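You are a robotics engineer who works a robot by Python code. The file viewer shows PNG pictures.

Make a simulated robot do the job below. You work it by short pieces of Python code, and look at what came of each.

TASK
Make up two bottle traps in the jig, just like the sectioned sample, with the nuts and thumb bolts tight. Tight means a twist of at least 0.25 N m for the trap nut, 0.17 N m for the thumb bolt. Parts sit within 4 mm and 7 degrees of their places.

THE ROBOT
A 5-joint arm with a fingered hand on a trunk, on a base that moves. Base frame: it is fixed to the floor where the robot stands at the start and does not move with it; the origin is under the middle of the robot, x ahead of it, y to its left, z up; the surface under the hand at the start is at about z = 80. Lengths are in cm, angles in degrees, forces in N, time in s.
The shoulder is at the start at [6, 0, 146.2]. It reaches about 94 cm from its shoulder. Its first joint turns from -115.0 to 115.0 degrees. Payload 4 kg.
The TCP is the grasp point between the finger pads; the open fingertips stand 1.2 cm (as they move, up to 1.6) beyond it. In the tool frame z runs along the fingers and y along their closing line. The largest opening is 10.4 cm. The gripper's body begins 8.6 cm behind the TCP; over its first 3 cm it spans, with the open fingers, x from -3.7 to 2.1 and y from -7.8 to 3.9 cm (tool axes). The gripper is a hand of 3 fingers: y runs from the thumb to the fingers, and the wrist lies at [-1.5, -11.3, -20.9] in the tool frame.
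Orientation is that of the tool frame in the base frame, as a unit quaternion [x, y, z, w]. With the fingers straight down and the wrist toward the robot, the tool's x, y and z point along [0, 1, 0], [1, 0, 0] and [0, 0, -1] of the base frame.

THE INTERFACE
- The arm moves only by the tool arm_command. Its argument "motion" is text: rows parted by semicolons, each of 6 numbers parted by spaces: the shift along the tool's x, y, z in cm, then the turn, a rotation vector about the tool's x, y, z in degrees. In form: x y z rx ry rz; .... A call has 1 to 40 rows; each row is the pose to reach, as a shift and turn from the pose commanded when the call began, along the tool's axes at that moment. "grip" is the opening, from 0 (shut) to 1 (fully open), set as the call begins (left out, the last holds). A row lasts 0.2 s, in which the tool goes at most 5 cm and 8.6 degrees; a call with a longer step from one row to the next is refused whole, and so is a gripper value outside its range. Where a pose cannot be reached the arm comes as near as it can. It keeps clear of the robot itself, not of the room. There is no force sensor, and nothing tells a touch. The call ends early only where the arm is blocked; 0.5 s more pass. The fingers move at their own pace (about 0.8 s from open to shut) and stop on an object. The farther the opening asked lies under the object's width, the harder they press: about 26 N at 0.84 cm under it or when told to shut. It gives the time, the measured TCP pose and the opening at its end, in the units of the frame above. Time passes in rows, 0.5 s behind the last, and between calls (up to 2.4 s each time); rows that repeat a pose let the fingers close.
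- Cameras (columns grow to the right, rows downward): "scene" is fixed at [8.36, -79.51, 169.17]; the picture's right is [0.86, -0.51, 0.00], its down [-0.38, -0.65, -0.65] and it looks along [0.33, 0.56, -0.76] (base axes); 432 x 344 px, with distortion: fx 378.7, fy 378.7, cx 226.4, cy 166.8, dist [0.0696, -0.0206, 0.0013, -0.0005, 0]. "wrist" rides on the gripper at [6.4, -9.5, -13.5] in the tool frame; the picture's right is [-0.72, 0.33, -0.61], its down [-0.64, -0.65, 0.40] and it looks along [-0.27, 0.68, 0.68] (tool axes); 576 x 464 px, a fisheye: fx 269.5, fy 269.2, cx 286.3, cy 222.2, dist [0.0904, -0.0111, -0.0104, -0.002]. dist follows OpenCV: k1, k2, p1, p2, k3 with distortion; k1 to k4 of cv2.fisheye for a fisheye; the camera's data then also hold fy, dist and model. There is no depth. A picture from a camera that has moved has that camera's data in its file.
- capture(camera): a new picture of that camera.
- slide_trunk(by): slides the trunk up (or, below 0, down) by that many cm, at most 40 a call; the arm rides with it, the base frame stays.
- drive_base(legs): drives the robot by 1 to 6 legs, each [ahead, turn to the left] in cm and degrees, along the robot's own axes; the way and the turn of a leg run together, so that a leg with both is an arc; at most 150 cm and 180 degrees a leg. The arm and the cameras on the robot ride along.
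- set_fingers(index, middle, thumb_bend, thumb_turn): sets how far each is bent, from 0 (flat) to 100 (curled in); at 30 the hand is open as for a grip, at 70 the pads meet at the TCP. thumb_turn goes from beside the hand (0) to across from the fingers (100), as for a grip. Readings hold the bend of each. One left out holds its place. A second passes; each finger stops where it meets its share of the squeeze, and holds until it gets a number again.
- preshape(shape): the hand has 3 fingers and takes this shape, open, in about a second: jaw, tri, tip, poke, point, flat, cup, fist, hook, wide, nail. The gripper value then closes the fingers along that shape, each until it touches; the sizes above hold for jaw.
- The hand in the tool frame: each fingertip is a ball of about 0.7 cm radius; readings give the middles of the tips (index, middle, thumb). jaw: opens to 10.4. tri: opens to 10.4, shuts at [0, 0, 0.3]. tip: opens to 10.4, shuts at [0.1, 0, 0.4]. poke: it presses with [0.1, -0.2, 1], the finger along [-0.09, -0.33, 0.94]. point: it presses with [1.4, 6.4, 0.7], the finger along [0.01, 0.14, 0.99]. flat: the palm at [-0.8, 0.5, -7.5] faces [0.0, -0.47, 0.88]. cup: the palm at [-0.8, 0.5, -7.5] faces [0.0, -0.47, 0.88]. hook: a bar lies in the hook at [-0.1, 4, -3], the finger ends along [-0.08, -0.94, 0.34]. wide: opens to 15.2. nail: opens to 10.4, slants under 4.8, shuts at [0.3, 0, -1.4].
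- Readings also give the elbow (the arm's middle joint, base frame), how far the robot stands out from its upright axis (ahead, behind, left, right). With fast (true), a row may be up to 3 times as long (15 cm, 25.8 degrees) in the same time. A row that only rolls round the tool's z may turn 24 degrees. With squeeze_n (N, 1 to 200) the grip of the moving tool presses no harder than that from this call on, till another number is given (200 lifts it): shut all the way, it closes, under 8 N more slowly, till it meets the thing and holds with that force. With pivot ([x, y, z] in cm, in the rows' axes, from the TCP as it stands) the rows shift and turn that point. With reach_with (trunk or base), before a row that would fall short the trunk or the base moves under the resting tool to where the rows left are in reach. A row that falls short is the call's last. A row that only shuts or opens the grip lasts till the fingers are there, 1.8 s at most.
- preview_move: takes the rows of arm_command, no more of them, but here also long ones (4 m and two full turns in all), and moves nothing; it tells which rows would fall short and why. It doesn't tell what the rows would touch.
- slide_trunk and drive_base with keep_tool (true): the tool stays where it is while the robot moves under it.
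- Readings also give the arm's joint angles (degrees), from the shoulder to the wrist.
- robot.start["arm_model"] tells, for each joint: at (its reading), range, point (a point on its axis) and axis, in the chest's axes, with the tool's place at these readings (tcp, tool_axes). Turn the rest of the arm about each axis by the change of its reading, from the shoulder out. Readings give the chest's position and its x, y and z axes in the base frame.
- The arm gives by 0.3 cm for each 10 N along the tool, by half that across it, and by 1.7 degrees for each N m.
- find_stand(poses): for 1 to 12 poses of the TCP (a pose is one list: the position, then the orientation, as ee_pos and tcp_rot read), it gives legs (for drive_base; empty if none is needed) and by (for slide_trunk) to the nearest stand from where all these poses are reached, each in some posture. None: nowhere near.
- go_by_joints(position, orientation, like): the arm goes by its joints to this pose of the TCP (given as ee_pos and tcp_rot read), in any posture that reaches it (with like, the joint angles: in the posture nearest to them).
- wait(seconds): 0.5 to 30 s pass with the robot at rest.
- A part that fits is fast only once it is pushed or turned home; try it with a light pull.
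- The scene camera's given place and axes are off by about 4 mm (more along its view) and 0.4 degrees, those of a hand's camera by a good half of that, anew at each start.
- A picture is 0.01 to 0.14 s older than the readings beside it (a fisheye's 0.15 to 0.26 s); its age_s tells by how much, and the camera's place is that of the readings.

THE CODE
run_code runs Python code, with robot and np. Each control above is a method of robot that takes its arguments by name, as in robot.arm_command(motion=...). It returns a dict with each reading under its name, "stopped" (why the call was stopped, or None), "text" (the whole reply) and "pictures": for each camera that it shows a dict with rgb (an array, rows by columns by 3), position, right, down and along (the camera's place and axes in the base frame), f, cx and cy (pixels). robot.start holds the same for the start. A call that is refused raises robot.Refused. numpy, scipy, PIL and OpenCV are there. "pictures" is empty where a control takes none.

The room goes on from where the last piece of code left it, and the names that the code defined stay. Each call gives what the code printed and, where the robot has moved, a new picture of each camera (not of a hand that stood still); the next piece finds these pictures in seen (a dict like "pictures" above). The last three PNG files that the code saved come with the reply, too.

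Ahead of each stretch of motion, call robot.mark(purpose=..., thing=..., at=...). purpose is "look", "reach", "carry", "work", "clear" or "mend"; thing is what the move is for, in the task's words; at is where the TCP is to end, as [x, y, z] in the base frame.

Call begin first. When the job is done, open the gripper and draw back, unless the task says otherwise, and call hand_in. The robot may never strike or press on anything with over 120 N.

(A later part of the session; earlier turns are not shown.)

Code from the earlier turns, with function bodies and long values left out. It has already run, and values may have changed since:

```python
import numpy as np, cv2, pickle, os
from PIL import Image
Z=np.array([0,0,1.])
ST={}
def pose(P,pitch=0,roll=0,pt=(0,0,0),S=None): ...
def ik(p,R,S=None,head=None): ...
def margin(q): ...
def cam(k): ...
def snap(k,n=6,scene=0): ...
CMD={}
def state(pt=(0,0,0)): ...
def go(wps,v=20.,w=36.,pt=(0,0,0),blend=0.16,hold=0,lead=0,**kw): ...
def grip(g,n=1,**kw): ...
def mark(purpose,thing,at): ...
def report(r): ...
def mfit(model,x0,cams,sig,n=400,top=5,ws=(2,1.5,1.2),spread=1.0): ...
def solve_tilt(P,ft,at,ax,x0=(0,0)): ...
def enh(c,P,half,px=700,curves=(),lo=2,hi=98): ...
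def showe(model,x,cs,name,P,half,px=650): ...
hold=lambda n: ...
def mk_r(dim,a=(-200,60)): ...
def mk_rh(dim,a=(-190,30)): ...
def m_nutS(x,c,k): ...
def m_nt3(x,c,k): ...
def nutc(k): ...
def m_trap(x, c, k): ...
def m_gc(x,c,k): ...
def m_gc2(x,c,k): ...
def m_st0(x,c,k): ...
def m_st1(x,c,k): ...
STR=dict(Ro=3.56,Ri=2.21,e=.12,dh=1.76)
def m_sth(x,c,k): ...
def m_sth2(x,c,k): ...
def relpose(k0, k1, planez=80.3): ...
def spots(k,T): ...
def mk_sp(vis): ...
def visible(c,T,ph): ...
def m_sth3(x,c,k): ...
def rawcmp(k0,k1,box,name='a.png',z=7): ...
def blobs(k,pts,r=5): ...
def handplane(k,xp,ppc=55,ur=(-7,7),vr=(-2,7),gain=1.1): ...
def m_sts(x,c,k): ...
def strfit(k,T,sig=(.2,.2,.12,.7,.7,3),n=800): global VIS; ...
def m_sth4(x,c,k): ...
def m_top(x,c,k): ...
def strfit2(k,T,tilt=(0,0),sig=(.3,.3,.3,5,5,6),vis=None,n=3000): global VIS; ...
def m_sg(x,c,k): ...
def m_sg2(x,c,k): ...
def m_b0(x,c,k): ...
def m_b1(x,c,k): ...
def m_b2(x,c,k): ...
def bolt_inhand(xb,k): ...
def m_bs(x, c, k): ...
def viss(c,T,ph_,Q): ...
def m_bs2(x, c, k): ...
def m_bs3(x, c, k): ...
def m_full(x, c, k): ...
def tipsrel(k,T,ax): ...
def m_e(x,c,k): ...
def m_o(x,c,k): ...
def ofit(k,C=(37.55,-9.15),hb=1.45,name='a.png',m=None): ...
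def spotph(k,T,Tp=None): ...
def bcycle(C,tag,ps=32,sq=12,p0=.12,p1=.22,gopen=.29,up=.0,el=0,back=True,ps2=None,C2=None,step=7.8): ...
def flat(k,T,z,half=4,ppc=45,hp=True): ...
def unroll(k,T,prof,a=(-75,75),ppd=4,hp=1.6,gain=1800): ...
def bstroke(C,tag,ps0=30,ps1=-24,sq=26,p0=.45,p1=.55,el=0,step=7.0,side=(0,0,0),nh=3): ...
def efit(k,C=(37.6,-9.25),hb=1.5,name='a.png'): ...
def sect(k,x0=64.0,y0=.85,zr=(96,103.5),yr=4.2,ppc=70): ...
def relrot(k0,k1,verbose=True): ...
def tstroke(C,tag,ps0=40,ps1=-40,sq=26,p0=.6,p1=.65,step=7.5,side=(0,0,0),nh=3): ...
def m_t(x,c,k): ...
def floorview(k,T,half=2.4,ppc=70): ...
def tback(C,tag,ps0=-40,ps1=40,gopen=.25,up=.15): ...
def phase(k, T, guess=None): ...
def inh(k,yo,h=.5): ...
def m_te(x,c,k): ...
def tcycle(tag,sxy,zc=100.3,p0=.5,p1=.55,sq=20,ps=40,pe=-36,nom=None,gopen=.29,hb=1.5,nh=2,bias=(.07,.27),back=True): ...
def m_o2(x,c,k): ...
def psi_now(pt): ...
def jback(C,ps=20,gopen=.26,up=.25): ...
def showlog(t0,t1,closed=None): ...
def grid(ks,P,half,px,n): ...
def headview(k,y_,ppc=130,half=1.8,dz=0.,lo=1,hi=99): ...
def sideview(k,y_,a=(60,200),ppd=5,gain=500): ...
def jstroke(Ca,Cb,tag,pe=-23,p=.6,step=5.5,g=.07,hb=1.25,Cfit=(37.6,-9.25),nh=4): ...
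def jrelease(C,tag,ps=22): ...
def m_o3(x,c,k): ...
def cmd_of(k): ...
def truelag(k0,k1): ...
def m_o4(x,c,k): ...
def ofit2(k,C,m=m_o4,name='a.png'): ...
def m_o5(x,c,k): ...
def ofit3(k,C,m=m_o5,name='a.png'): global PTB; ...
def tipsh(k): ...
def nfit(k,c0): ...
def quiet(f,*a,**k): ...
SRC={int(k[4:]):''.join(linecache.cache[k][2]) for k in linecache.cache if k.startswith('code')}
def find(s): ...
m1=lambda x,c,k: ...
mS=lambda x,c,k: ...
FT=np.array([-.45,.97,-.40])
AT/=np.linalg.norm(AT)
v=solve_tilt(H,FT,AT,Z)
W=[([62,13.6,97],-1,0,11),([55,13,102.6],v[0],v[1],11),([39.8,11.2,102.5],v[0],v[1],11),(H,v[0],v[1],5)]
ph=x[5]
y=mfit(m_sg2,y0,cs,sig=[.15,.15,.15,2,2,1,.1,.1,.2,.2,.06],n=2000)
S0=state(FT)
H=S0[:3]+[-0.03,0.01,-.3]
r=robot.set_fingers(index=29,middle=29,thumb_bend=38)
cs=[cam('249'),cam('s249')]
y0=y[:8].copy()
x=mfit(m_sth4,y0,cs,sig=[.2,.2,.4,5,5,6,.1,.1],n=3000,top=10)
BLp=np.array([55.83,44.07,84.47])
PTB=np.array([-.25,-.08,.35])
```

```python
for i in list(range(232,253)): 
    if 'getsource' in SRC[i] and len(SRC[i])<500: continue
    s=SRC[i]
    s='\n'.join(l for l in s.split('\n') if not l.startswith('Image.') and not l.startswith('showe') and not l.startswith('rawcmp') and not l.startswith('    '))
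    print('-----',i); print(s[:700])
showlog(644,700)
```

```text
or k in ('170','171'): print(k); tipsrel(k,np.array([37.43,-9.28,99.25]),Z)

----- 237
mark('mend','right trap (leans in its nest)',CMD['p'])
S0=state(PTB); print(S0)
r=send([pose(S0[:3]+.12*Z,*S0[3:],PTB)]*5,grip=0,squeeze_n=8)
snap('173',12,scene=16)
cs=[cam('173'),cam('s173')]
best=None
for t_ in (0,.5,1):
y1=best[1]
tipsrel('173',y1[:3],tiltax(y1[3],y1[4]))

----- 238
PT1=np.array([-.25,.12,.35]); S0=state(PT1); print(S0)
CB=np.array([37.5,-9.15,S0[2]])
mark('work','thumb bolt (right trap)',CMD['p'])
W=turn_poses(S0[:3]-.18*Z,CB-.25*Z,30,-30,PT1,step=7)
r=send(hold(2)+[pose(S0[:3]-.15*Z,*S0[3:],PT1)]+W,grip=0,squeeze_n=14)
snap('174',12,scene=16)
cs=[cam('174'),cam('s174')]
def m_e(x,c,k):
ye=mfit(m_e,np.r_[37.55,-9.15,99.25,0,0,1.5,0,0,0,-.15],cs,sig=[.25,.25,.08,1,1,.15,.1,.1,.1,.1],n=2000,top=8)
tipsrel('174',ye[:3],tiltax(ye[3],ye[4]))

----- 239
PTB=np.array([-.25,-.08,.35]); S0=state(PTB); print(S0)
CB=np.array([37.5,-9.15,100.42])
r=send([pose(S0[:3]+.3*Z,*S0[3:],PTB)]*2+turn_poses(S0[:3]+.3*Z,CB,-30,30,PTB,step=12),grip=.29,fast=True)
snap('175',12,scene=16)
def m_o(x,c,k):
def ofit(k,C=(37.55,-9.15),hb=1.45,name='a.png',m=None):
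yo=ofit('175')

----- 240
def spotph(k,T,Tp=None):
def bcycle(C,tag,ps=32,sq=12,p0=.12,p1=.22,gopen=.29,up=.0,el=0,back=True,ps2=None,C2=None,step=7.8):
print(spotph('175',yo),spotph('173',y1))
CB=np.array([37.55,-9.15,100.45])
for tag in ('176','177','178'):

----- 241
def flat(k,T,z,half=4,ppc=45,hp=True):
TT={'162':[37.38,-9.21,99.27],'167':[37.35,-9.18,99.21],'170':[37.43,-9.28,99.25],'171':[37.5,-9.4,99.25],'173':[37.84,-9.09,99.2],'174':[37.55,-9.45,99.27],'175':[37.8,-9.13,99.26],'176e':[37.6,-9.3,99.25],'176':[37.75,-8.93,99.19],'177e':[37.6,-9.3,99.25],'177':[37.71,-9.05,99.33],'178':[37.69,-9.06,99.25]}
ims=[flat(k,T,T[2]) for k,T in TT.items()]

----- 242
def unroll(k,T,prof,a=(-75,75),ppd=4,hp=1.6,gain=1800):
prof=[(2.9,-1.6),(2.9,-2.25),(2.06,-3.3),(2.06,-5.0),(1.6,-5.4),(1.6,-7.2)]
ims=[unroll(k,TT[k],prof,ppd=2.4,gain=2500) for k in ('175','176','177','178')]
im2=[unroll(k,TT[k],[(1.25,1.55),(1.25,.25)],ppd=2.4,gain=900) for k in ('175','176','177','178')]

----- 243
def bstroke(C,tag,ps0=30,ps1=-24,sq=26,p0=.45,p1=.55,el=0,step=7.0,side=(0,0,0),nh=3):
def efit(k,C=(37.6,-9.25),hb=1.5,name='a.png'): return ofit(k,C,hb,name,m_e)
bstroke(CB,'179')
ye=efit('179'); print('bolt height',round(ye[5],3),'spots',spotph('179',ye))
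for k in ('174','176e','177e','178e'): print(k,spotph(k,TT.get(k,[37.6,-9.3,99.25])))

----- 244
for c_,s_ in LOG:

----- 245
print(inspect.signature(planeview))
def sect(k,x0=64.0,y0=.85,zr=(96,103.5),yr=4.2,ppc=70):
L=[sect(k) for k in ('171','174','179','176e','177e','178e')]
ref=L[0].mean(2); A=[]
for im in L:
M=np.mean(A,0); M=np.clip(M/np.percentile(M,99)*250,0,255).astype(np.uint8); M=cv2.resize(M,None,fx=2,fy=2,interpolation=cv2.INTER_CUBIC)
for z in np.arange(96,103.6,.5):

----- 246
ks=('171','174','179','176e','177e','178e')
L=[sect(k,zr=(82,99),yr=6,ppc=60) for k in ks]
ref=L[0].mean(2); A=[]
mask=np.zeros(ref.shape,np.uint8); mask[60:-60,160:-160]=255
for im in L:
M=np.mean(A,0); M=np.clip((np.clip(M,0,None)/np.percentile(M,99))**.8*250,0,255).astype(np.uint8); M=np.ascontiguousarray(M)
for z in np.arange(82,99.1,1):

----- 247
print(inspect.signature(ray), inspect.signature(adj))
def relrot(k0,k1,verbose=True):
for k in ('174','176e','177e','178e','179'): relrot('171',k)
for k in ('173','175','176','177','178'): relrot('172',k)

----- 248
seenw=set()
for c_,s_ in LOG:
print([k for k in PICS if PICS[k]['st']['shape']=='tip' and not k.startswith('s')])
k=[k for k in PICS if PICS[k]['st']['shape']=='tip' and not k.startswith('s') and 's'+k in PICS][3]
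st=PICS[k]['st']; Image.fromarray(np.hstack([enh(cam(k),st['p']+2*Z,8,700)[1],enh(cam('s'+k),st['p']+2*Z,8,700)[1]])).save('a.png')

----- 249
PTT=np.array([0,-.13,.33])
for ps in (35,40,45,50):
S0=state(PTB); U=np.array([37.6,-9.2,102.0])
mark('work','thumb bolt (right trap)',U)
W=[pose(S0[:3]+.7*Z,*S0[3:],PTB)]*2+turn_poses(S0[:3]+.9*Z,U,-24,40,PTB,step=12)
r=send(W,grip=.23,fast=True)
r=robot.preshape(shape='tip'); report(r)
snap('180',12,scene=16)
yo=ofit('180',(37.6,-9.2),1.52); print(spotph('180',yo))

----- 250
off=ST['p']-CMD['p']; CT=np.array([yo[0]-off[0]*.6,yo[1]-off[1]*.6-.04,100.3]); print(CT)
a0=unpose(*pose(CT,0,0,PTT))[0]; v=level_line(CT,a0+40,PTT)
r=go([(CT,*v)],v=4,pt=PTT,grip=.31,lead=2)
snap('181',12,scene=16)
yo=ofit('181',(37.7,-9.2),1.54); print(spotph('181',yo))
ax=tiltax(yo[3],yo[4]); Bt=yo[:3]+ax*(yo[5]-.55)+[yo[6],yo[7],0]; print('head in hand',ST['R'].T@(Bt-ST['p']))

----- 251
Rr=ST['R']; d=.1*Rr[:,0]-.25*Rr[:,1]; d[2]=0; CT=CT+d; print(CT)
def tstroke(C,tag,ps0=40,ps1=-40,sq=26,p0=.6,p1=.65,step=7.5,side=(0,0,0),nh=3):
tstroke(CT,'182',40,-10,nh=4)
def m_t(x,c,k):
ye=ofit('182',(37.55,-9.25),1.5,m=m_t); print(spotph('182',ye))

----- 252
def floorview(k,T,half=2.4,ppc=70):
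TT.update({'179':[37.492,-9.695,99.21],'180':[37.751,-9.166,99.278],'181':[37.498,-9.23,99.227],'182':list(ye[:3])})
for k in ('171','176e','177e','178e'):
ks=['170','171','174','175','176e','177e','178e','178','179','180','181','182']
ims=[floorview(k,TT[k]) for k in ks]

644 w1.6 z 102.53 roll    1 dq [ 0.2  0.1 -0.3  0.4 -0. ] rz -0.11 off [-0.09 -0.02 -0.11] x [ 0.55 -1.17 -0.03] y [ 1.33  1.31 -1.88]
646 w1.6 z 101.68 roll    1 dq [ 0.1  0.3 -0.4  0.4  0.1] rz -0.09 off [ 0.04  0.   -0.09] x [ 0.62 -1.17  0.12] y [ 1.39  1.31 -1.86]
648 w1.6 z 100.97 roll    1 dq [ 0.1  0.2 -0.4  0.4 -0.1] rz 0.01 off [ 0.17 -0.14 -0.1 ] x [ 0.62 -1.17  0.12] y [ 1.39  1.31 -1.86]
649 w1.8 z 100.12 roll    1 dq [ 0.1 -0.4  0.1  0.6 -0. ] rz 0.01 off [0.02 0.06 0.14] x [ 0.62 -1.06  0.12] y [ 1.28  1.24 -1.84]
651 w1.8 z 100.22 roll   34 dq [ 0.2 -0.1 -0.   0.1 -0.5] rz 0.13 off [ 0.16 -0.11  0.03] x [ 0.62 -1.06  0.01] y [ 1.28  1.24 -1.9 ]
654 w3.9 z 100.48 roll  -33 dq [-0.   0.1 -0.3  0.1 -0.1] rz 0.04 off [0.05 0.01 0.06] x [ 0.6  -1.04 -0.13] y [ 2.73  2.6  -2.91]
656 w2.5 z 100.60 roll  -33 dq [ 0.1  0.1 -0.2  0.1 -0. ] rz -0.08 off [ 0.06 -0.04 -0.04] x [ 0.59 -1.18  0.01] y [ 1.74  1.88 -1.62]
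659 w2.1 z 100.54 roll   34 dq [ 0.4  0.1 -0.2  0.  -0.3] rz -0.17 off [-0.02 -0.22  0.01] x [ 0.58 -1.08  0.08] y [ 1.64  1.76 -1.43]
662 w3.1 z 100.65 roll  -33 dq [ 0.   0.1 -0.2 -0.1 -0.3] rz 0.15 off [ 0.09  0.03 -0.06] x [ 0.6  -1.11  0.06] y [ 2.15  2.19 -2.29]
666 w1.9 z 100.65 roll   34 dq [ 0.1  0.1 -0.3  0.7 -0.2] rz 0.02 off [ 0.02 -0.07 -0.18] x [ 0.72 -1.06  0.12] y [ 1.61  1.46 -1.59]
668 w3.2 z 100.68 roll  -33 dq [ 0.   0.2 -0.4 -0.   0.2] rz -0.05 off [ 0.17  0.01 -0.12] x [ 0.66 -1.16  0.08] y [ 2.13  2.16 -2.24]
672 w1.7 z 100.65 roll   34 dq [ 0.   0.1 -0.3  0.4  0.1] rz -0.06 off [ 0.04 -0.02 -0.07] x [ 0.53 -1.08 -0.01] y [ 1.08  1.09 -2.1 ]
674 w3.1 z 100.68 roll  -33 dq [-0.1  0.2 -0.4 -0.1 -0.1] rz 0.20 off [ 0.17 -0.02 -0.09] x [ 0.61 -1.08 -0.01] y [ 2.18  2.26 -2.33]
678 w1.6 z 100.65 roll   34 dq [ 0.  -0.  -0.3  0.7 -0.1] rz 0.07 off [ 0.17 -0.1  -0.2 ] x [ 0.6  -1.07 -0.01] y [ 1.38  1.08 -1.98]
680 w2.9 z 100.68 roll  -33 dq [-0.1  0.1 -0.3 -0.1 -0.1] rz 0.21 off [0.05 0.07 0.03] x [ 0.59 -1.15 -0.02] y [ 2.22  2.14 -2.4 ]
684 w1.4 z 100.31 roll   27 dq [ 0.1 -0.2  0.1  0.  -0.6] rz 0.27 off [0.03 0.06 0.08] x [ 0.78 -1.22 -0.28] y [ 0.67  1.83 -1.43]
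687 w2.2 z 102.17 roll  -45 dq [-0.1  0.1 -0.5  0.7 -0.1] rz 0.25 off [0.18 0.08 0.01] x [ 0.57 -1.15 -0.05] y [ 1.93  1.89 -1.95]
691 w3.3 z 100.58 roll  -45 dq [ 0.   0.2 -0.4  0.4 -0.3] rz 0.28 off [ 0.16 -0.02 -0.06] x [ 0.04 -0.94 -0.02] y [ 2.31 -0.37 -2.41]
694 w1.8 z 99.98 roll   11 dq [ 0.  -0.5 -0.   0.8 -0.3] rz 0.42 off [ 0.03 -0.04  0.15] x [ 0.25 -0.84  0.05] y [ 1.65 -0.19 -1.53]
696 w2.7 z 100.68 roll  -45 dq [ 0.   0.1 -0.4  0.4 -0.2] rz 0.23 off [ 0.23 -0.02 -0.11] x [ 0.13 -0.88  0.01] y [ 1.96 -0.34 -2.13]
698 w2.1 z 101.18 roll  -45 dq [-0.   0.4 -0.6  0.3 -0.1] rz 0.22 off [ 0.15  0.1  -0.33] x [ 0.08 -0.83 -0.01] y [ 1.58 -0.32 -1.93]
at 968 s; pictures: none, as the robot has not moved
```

```python
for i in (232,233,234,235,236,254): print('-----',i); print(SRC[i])
Image.fromarray(grid(['168','169','170','171','172','173','184','185'],[37.5,-9.2,99.8],4,450,4)).save('a.png')
```

```text
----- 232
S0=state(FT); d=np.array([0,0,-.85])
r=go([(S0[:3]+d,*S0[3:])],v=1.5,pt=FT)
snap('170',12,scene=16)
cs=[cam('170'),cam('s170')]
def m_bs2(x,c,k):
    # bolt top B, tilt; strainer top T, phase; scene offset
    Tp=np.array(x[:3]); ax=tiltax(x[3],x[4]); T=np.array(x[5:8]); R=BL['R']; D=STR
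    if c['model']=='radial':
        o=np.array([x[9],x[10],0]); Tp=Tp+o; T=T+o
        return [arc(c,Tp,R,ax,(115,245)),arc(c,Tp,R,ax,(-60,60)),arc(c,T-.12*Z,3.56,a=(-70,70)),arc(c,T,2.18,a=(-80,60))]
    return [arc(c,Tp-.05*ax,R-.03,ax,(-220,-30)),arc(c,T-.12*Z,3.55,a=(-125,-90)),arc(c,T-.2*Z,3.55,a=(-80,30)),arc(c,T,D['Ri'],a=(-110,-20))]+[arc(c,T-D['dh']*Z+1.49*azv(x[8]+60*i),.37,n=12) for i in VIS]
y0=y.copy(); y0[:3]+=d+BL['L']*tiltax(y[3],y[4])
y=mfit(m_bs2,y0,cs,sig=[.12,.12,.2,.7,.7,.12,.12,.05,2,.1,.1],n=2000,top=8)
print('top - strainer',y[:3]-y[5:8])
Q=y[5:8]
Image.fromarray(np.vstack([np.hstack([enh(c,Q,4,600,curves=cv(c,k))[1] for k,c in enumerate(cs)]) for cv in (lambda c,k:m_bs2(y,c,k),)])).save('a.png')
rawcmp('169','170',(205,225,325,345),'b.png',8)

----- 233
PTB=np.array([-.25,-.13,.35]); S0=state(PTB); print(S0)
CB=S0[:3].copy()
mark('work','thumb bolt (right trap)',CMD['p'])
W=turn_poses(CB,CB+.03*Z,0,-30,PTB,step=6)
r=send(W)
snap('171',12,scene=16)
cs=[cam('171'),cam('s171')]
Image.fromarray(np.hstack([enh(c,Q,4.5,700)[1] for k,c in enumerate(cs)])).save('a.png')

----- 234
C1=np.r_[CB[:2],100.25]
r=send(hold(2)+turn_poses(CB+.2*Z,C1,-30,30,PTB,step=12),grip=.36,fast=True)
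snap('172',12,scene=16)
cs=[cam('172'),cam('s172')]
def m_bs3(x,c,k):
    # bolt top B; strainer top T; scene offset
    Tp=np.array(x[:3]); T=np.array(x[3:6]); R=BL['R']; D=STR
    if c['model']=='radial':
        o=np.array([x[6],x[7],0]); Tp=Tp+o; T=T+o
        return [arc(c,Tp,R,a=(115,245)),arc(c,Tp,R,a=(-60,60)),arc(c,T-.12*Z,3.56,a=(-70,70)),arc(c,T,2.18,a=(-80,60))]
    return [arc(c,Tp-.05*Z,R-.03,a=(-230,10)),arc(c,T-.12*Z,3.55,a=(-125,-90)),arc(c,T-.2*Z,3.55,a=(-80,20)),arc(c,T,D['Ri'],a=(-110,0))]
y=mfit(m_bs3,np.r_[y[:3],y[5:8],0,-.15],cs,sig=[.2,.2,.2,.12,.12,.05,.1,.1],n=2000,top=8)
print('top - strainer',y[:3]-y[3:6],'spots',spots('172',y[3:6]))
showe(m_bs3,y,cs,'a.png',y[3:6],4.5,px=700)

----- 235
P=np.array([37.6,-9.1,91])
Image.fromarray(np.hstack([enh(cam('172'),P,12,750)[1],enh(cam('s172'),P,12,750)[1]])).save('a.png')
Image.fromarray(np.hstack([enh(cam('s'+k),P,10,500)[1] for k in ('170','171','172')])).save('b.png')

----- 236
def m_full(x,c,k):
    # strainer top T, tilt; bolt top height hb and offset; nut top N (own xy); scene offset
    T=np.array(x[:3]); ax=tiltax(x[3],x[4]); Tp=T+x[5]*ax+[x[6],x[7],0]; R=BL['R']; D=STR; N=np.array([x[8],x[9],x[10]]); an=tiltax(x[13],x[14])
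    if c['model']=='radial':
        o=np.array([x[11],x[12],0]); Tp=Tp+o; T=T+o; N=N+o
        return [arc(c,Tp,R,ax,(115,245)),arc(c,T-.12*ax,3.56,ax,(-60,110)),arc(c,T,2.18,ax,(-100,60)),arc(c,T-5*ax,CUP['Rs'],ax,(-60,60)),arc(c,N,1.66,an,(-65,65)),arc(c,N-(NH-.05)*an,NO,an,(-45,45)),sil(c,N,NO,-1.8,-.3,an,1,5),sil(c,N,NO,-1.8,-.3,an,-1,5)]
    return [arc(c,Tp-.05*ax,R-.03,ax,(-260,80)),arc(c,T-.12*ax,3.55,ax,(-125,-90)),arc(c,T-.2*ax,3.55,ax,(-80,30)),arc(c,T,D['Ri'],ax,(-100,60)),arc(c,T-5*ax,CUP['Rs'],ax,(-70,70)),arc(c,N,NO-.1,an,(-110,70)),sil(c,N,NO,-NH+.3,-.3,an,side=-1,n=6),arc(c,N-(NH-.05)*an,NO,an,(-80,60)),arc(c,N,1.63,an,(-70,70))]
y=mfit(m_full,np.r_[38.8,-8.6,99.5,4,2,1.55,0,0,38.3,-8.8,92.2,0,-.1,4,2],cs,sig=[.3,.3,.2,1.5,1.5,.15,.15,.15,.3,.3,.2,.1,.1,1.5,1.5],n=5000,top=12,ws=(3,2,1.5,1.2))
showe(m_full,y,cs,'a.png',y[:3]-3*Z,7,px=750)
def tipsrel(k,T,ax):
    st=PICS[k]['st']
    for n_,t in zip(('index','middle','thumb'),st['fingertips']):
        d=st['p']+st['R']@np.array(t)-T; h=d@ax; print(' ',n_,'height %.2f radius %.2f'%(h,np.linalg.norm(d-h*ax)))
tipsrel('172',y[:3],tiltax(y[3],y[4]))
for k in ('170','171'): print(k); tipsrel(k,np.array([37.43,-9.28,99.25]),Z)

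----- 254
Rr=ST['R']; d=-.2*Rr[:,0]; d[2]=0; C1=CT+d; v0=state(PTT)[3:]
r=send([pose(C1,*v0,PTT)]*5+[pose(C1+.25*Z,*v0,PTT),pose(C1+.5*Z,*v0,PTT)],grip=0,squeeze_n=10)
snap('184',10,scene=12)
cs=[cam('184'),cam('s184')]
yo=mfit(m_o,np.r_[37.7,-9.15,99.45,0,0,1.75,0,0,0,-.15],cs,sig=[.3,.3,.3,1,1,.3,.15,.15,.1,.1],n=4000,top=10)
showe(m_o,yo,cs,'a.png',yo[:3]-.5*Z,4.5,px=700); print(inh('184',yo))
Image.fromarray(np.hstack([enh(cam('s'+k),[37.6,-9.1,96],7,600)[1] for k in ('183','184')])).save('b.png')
at 968 s; pictures: a.png
```

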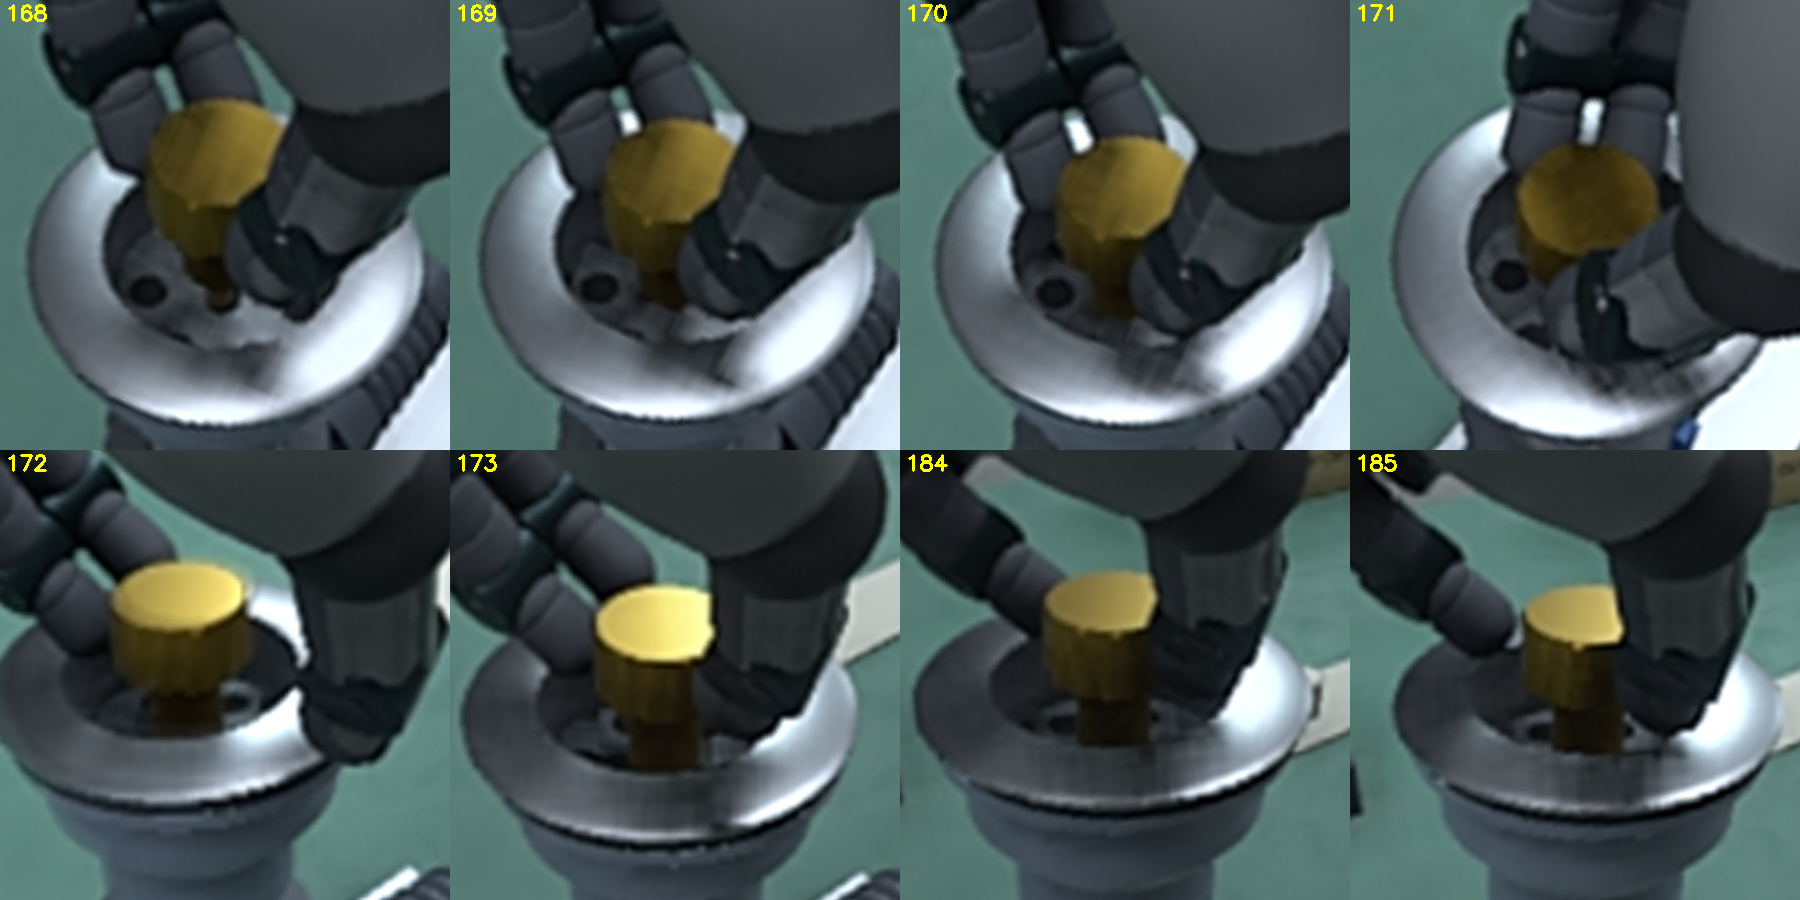

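```python
SLt=x[:3].copy(); phL=x[5]
PTB=np.array([-.25,-.1,.35]); S0=state(PTB)
mark('clear','strainer',CMD['p']+2.8*Z)
r=go([(S0[:3]+2.9*Z,0,0)],v=8,pt=PTB)
HB=BLp-.55*Z+2.6*Z
mark('reach','thumb bolt',pose(BLp-.55*Z,0,0,PTB)[0])
r=go([([42,22,102],0,0),([53.5,40,93],0,0),(HB,0,0,12)],v=22,pt=PTB,blend=.25,grip=.46,squeeze_n=12,hold=1)
print(ST['shape'])
snap('250',10,scene=12); cs=[cam('250'),cam('s250')]
xb=mfit(m_b0,np.r_[BLp,1.25,1.3,0,0,1.1],cs[:1],sig=[.3,.3,.1,.02,.05,.01,.01,.1],n=1500)
showe(m_b0,xb,cs,'a.png',BLp-1.5*Z,3.5,px=700)
print(ST['R'].T@(xb[:3]-ST['p']))
```

```text
t 969.3 stop=None p [ 36.33  11.09 102.57] off [-0.02 -0.08 -0.1 ] rot [-0.11 -0.34  0.03] w 9.41 bend [29.0, 29.0, 41.0, 98.0] tips [[0.64, 5.99, 0.17], [-1.14, 6.0, 0.32], [-0.07, -4.87, 0.3]]
t 973.0 stop=None p [55.9  44.26 86.92] off [ 0.16 -0.07  0.05] rot [ 0.    0.   -0.06] w 4.71 bend [52.0, 52.0, 52.0, 100.0] tips [[0.6, 3.18, 0.41], [-1.14, 3.1, 0.44], [0.05, -3.21, 0.34]]
jaw
fit [55.778, 43.75, 84.486, 1.237, 1.263, 0.0, 0.0, 1.007] sd [0.04, 0.01, 0.06, 0.01, 0.04, 0.01, 0.01, 0.03] med px [[0.14, 0.85, 0.11, 0.1]]
[-0.31 -0.42  2.43]
at 973 s; pictures: scene, wrist, a.png
```

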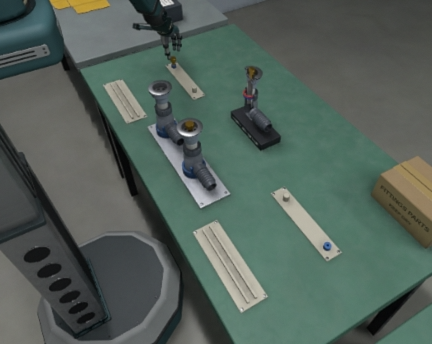

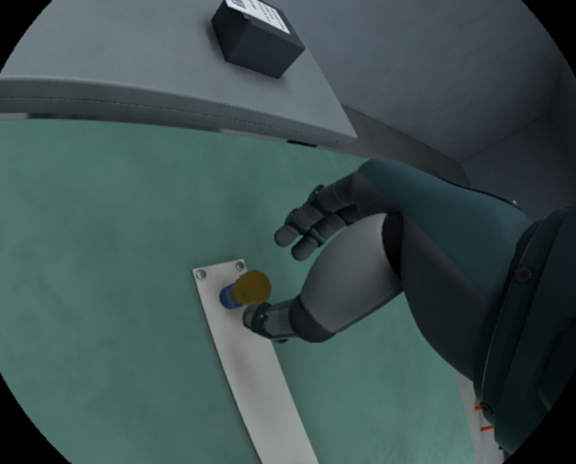

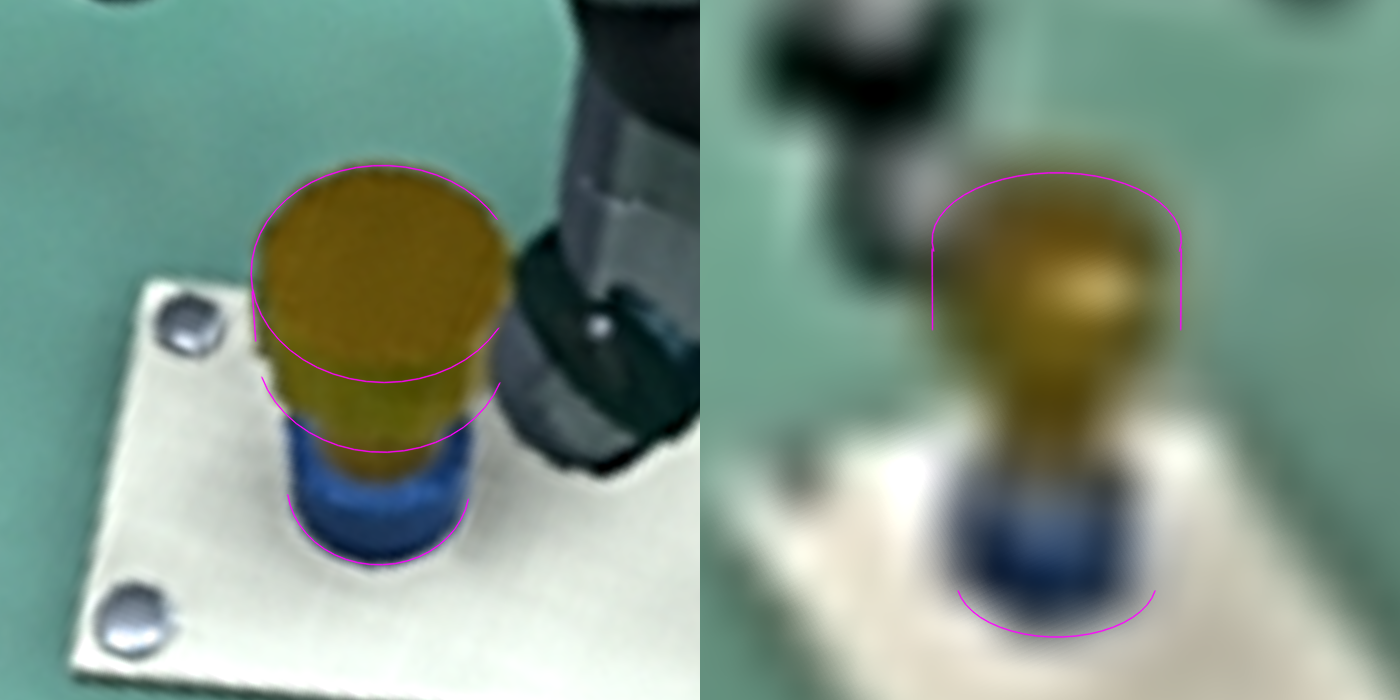

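```python
q=ST['R'].T@(xb[:3]-ST['p']); S0=state(PTB); R_=CMD['R']
A1=S0[:3]+R_@(q-[-.28,-.02,1.3]); A2=S0[:3]+R_@(q-[-.28,-.02,-.13])
r=go([(A1,0,0,4),(A2,0,0,3)],pt=PTB,blend=.12)
r=grip(0,n=4,squeeze_n=12)
snap('251',10,scene=10); cs=[cam('251')]
xb=mfit(m_b1,np.r_[xb[:3],0,0,0,0],cs,sig=[.15,.15,.08,3,3,.01,.01],n=1000)
print(ST['R'].T@(xb[:3]-ST['p']))
showe(m_b1,xb,[cam('251'),cam('s251')],'a.png',BLp-1.0*Z,4,px=600)
rawcmp('165','251',(235,225,325,335),'b.png',6)
```

```text
t 974.7 stop=None p [55.57 43.92 84.47] off [ 0.11 -0.12  0.16] rot [ 0.    0.   -0.03] w 4.71 bend [52.0, 52.0, 52.0, 100.0] tips [[0.6, 3.18, 0.41], [-1.14, 3.1, 0.44], [0.05, -3.21, 0.34]]
t 976.8 stop=None p [55.55 43.95 84.46] off [ 0.09 -0.09  0.15] rot [ 0.06 -0.15 -0.03] w 1.60 bend [64.0, 65.0, 62.0, 100.0] tips [[0.54, 1.47, 0.5], [-1.11, 1.27, 0.43], [-0.08, -1.91, 0.3]]
fit [55.715, 43.72, 84.466, 2.76, -2.02, 0.0, 0.0] sd [0.06, 0.02, 0.07, 0.84, 1.32, 0.01, 0.01] med px [[0.18, 0.37, 0.24]]
[-0.28 -0.02 -0.01]
at 977 s; pictures: scene, wrist, a.png, b.png
```

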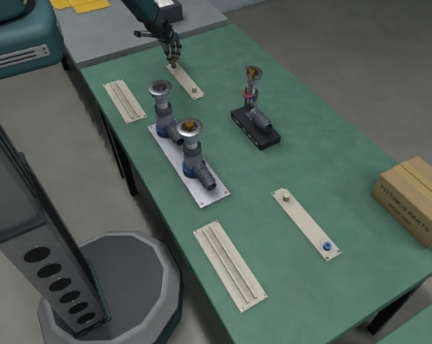

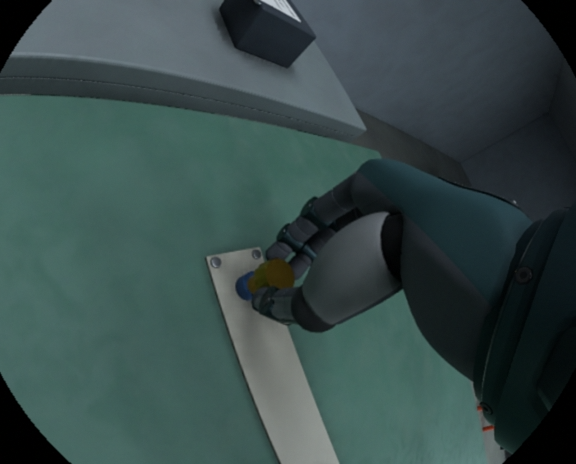

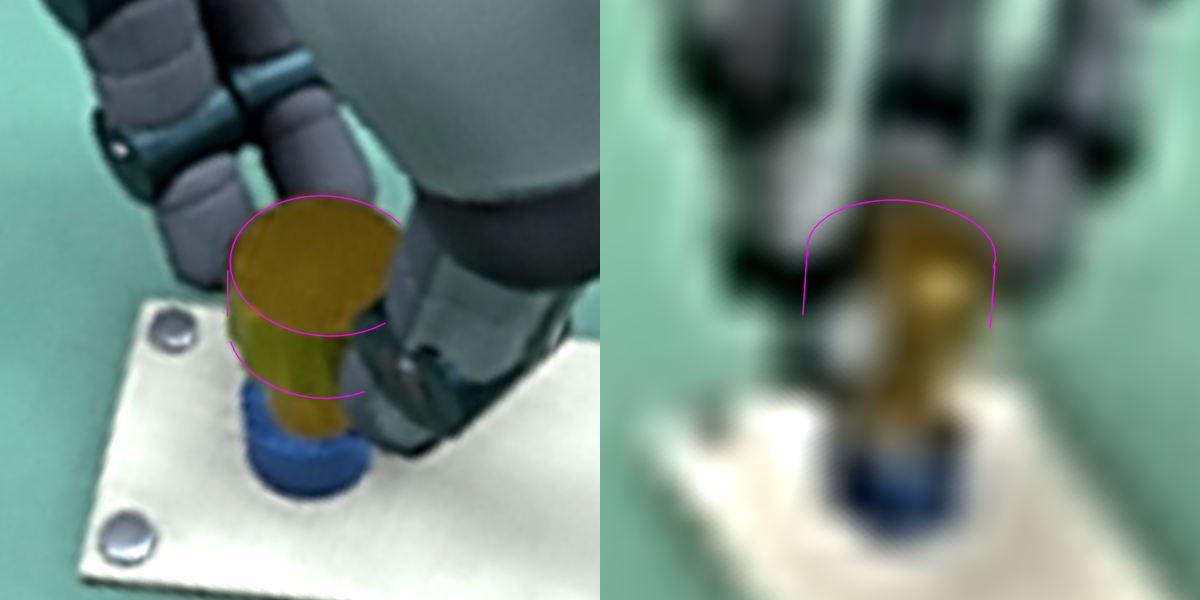

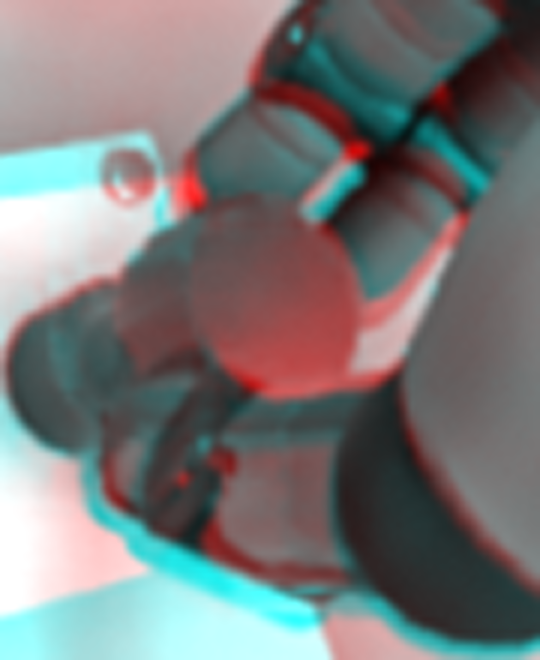

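```python
S0=state(PTB); mark('carry','thumb bolt',[37.65,10.9,101.5])
r=go([(S0[:3]+2.2*Z,0,0,4),(S0[:3]+[-.3,-.4,6.8],0,0,10)],pt=PTB,hold=1)
snap('252',12,scene=12); cs=[cam('252'),cam('s252')]
T0=ST['p']+ST['R']@[-.3,.03,-.1]
xb=mfit(m_b2,np.r_[T0,0,0,0,0,2.95,4.15],cs[:1],sig=[.12,.12,.08,4,4,.01,.01,.05,.05],n=3000,top=10)
qb,ab=bolt_inhand(xb,'252')
showe(m_b2,xb,cs,'a.png',xb[:3]-2*Z,3,px=700)
rawcmp('166','252',(235,225,325,335),'b.png',7)
```

```text
t 978.9 stop=None p [55.16 43.6  91.18] off [ 0.   -0.04  0.07] rot [ 0.06 -0.15  0.07] w 1.33 bend [64.0, 66.0, 62.0, 100.0] tips [[0.54, 1.47, 0.5], [-1.11, 1.27, 0.43], [-0.08, -1.91, 0.3]]
fit [55.411, 43.402, 91.25, 0.782, 1.749, 0.0, -0.0, 2.946, 4.136] sd [0.05, 0.02, 0.06, 0.66, 0.71, 0.01, 0.01, 0.04, 0.05] med px [[0.25, 0.18, 0.14, 0.11, 0.14]]
top in hand [-0.31  0.06 -0.07] axis [ 0.01  0.03 -1.  ] tip in hand [-0.37 -0.07  4.08] tip [55.35 43.28 87.1 ]
at 979 s; pictures: scene, wrist, a.png, b.png
```

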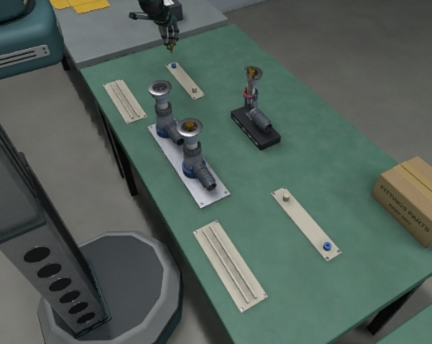

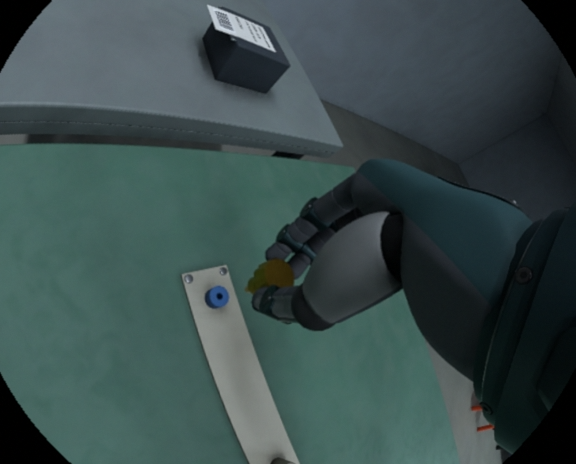

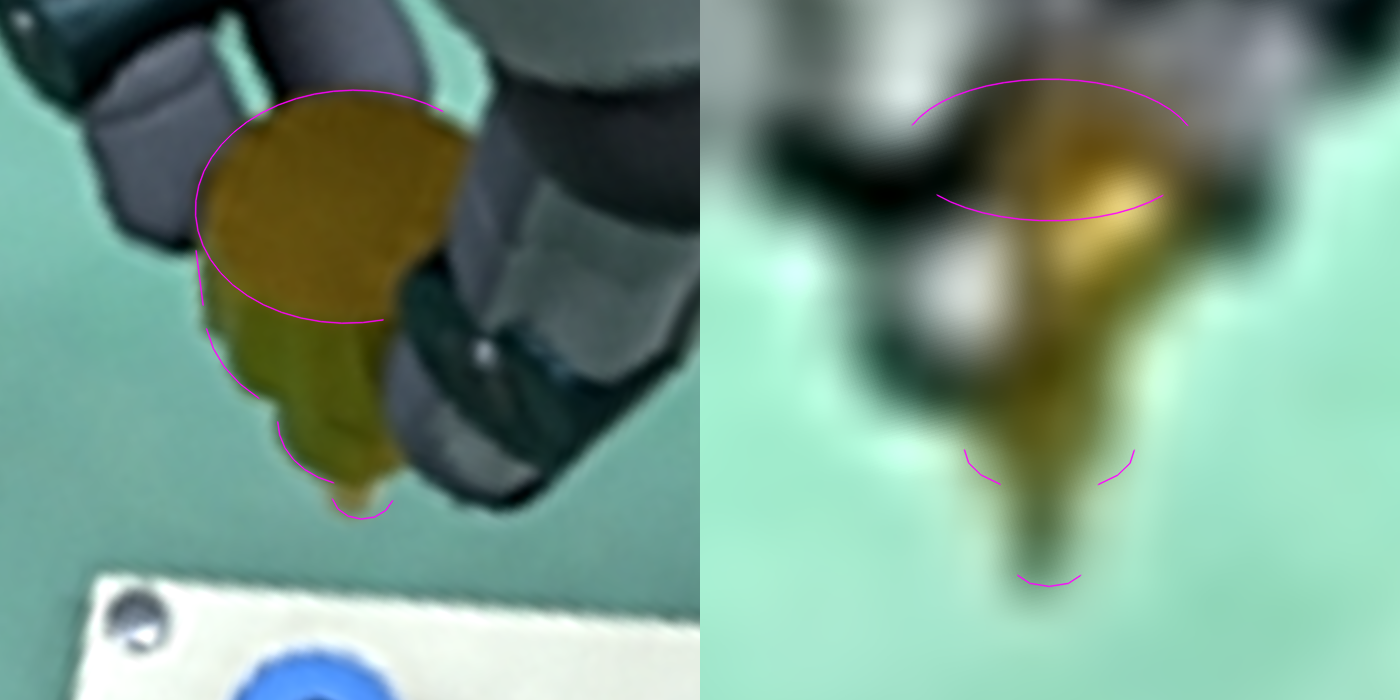

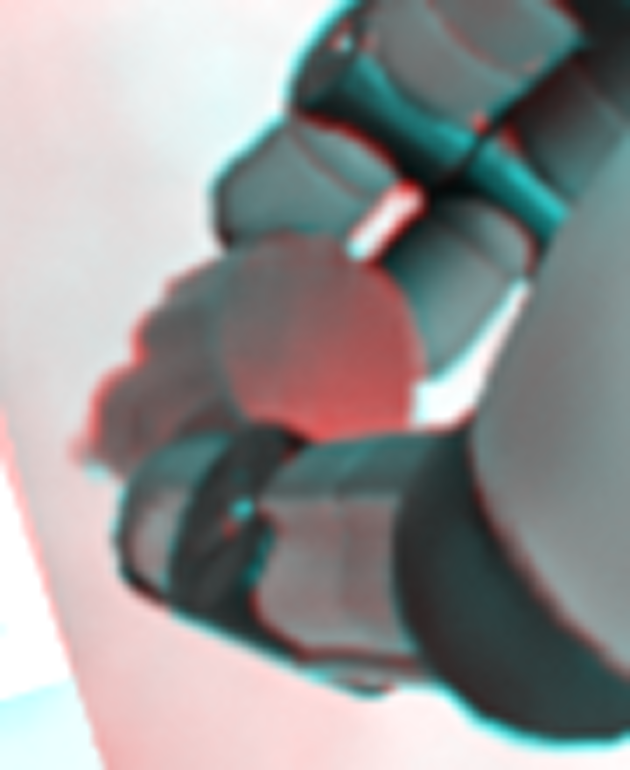

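```python
FT=np.array([-.33,-.13,4.07]); AT=(qb-FT)/np.linalg.norm(qb-FT)
H=np.array([37.58,10.88,98.45]); v=solve_tilt(H,FT,AT,Z); print(v,FT)
mark('carry','thumb bolt',pose(H,*v,FT)[0])
r=go([([51,35,98],*v),([40.5,16,101.3],*v),(H+[0.2,.4,2.6],*v,12),(H,*v,5)],v=20,pt=FT,blend=.22,hold=1)
snap('253',12,scene=16)
cs=[cam('253'),cam('s253')]
HOLE=True; SA=90; HA=(0,360); VIS=viss(cs[0],SLt,phL,H); print(VIS)
y=mfit(m_bs,np.r_[H-.05*Z,0,0,SLt[:2],99.25,phL,-.05,-.2],cs,sig=[.15,.15,.15,1.5,1.5,.2,.2,.06,3,.12,.12],n=4000,top=10)
print('tip - hole',y[:3]-(y[5:8]-STR['dh']*Z))
showe(m_bs,y,cs,'a.png',H+1*Z,4.0,px=750)
```

```text
[-2.67  0.37] [-0.33 -0.13  4.07]
t 983.0 stop=None p [ 37.61  11.05 102.66] off [ 0.18 -0.11  0.14] rot [-0.07 -0.48  0.06] w 1.47 bend [65.0, 66.0, 62.0, 100.0] tips [[0.69, 1.32, 0.43], [-1.13, 1.24, 0.4], [0.02, -1.86, 0.28]]
[4]
fit [37.485, 10.89, 98.514, -0.436, -0.784, 37.601, 10.886, 99.233, 32.664, 0.08, -0.149] sd [0.05, 0.03, 0.05, 0.64, 0.45, 0.02, 0.01, 0.04, 1.01, 0.04, 0.06] med px [[0.33, 0.3, 0.21, 0.2, 0.17, 0.62, 0.39, 0.11], [0.1, 0.31, 0.42, 0.24, 0.25, 0.18, 0.37]]
tip - hole [-0.12  0.    1.06]
at 983 s; pictures: scene, wrist, a.png
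```

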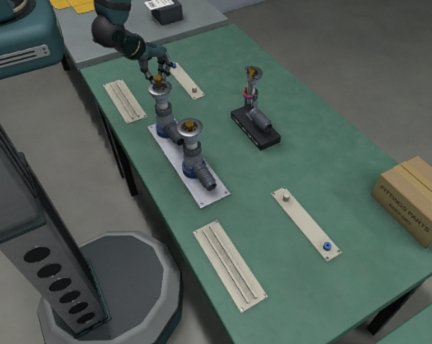

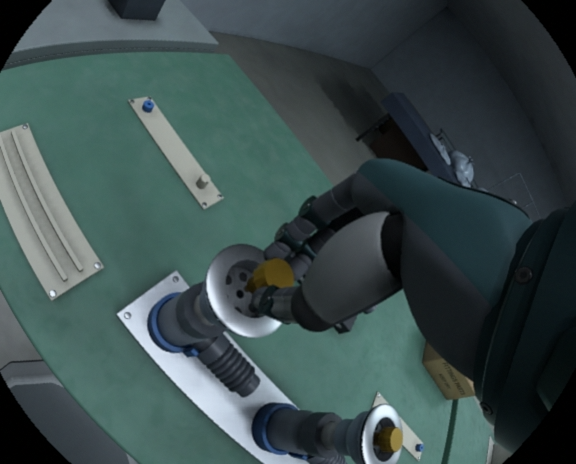

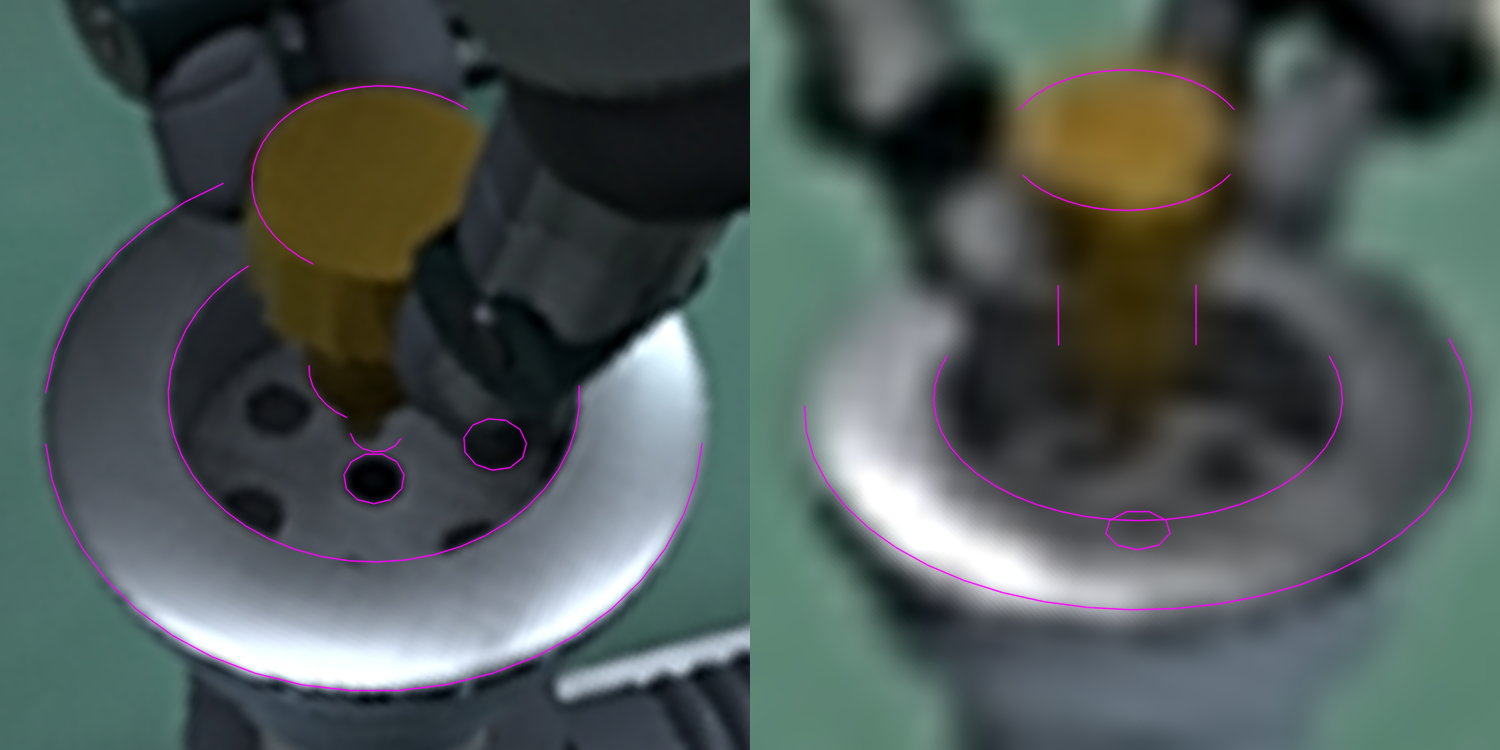

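```python
S0=state(FT); d=np.array([.15,-.02,-.85])
r=go([(S0[:3]+d,*S0[3:])],v=2.5,pt=FT,hold=1)
snap('254',14,scene=18)
cs=[cam('254'),cam('s254')]
y0=y.copy(); y0[:3]+=d; HOLE=False; VIS=[0,1]; SA=20
y=mfit(m_bs,y0,cs,sig=[.12,.12,.12,.7,.7,.12,.12,.05,2,.1,.1],n=2000,top=8)
print('tip - hole',y[:3]-(y[5:8]-STR['dh']*Z))
HOLE=True
Q=y[5:8]-STR['dh']*Z
Image.fromarray(np.vstack([np.hstack([enh(c,Q+.8*Z,2.5,600,curves=cv(c,k))[1] for k,c in enumerate(cs)]) for cv in (lambda c,k:m_bs(y,c,k),lambda c,k:[])])).save('a.png')
```

```text
t 984.5 stop=None p [ 37.61  11.13 101.73] off [ 0.03 -0.01  0.06] rot [-0.26 -0.35  0.24] w 1.47 bend [65.0, 66.0, 62.0, 100.0] tips [[0.66, 1.24, 0.41], [-1.13, 1.24, 0.4], [0.02, -1.86, 0.28]]
fit [37.654, 10.765, 97.704, -0.47, -0.805, 37.653, 10.862, 99.263, 33.298, 0.044, -0.152] sd [0.05, 0.03, 0.05, 0.59, 0.42, 0.02, 0.01, 0.04, 0.78, 0.04, 0.06] med px [[0.25, 0.11, 0.54, 0.21, 0.11, 0.14, 0.15], [0.11, 0.29, 0.69, 0.46, 0.21, 0.25]]
tip - hole [ 0.   -0.1   0.22]
at 985 s; pictures: scene, wrist, a.png
```

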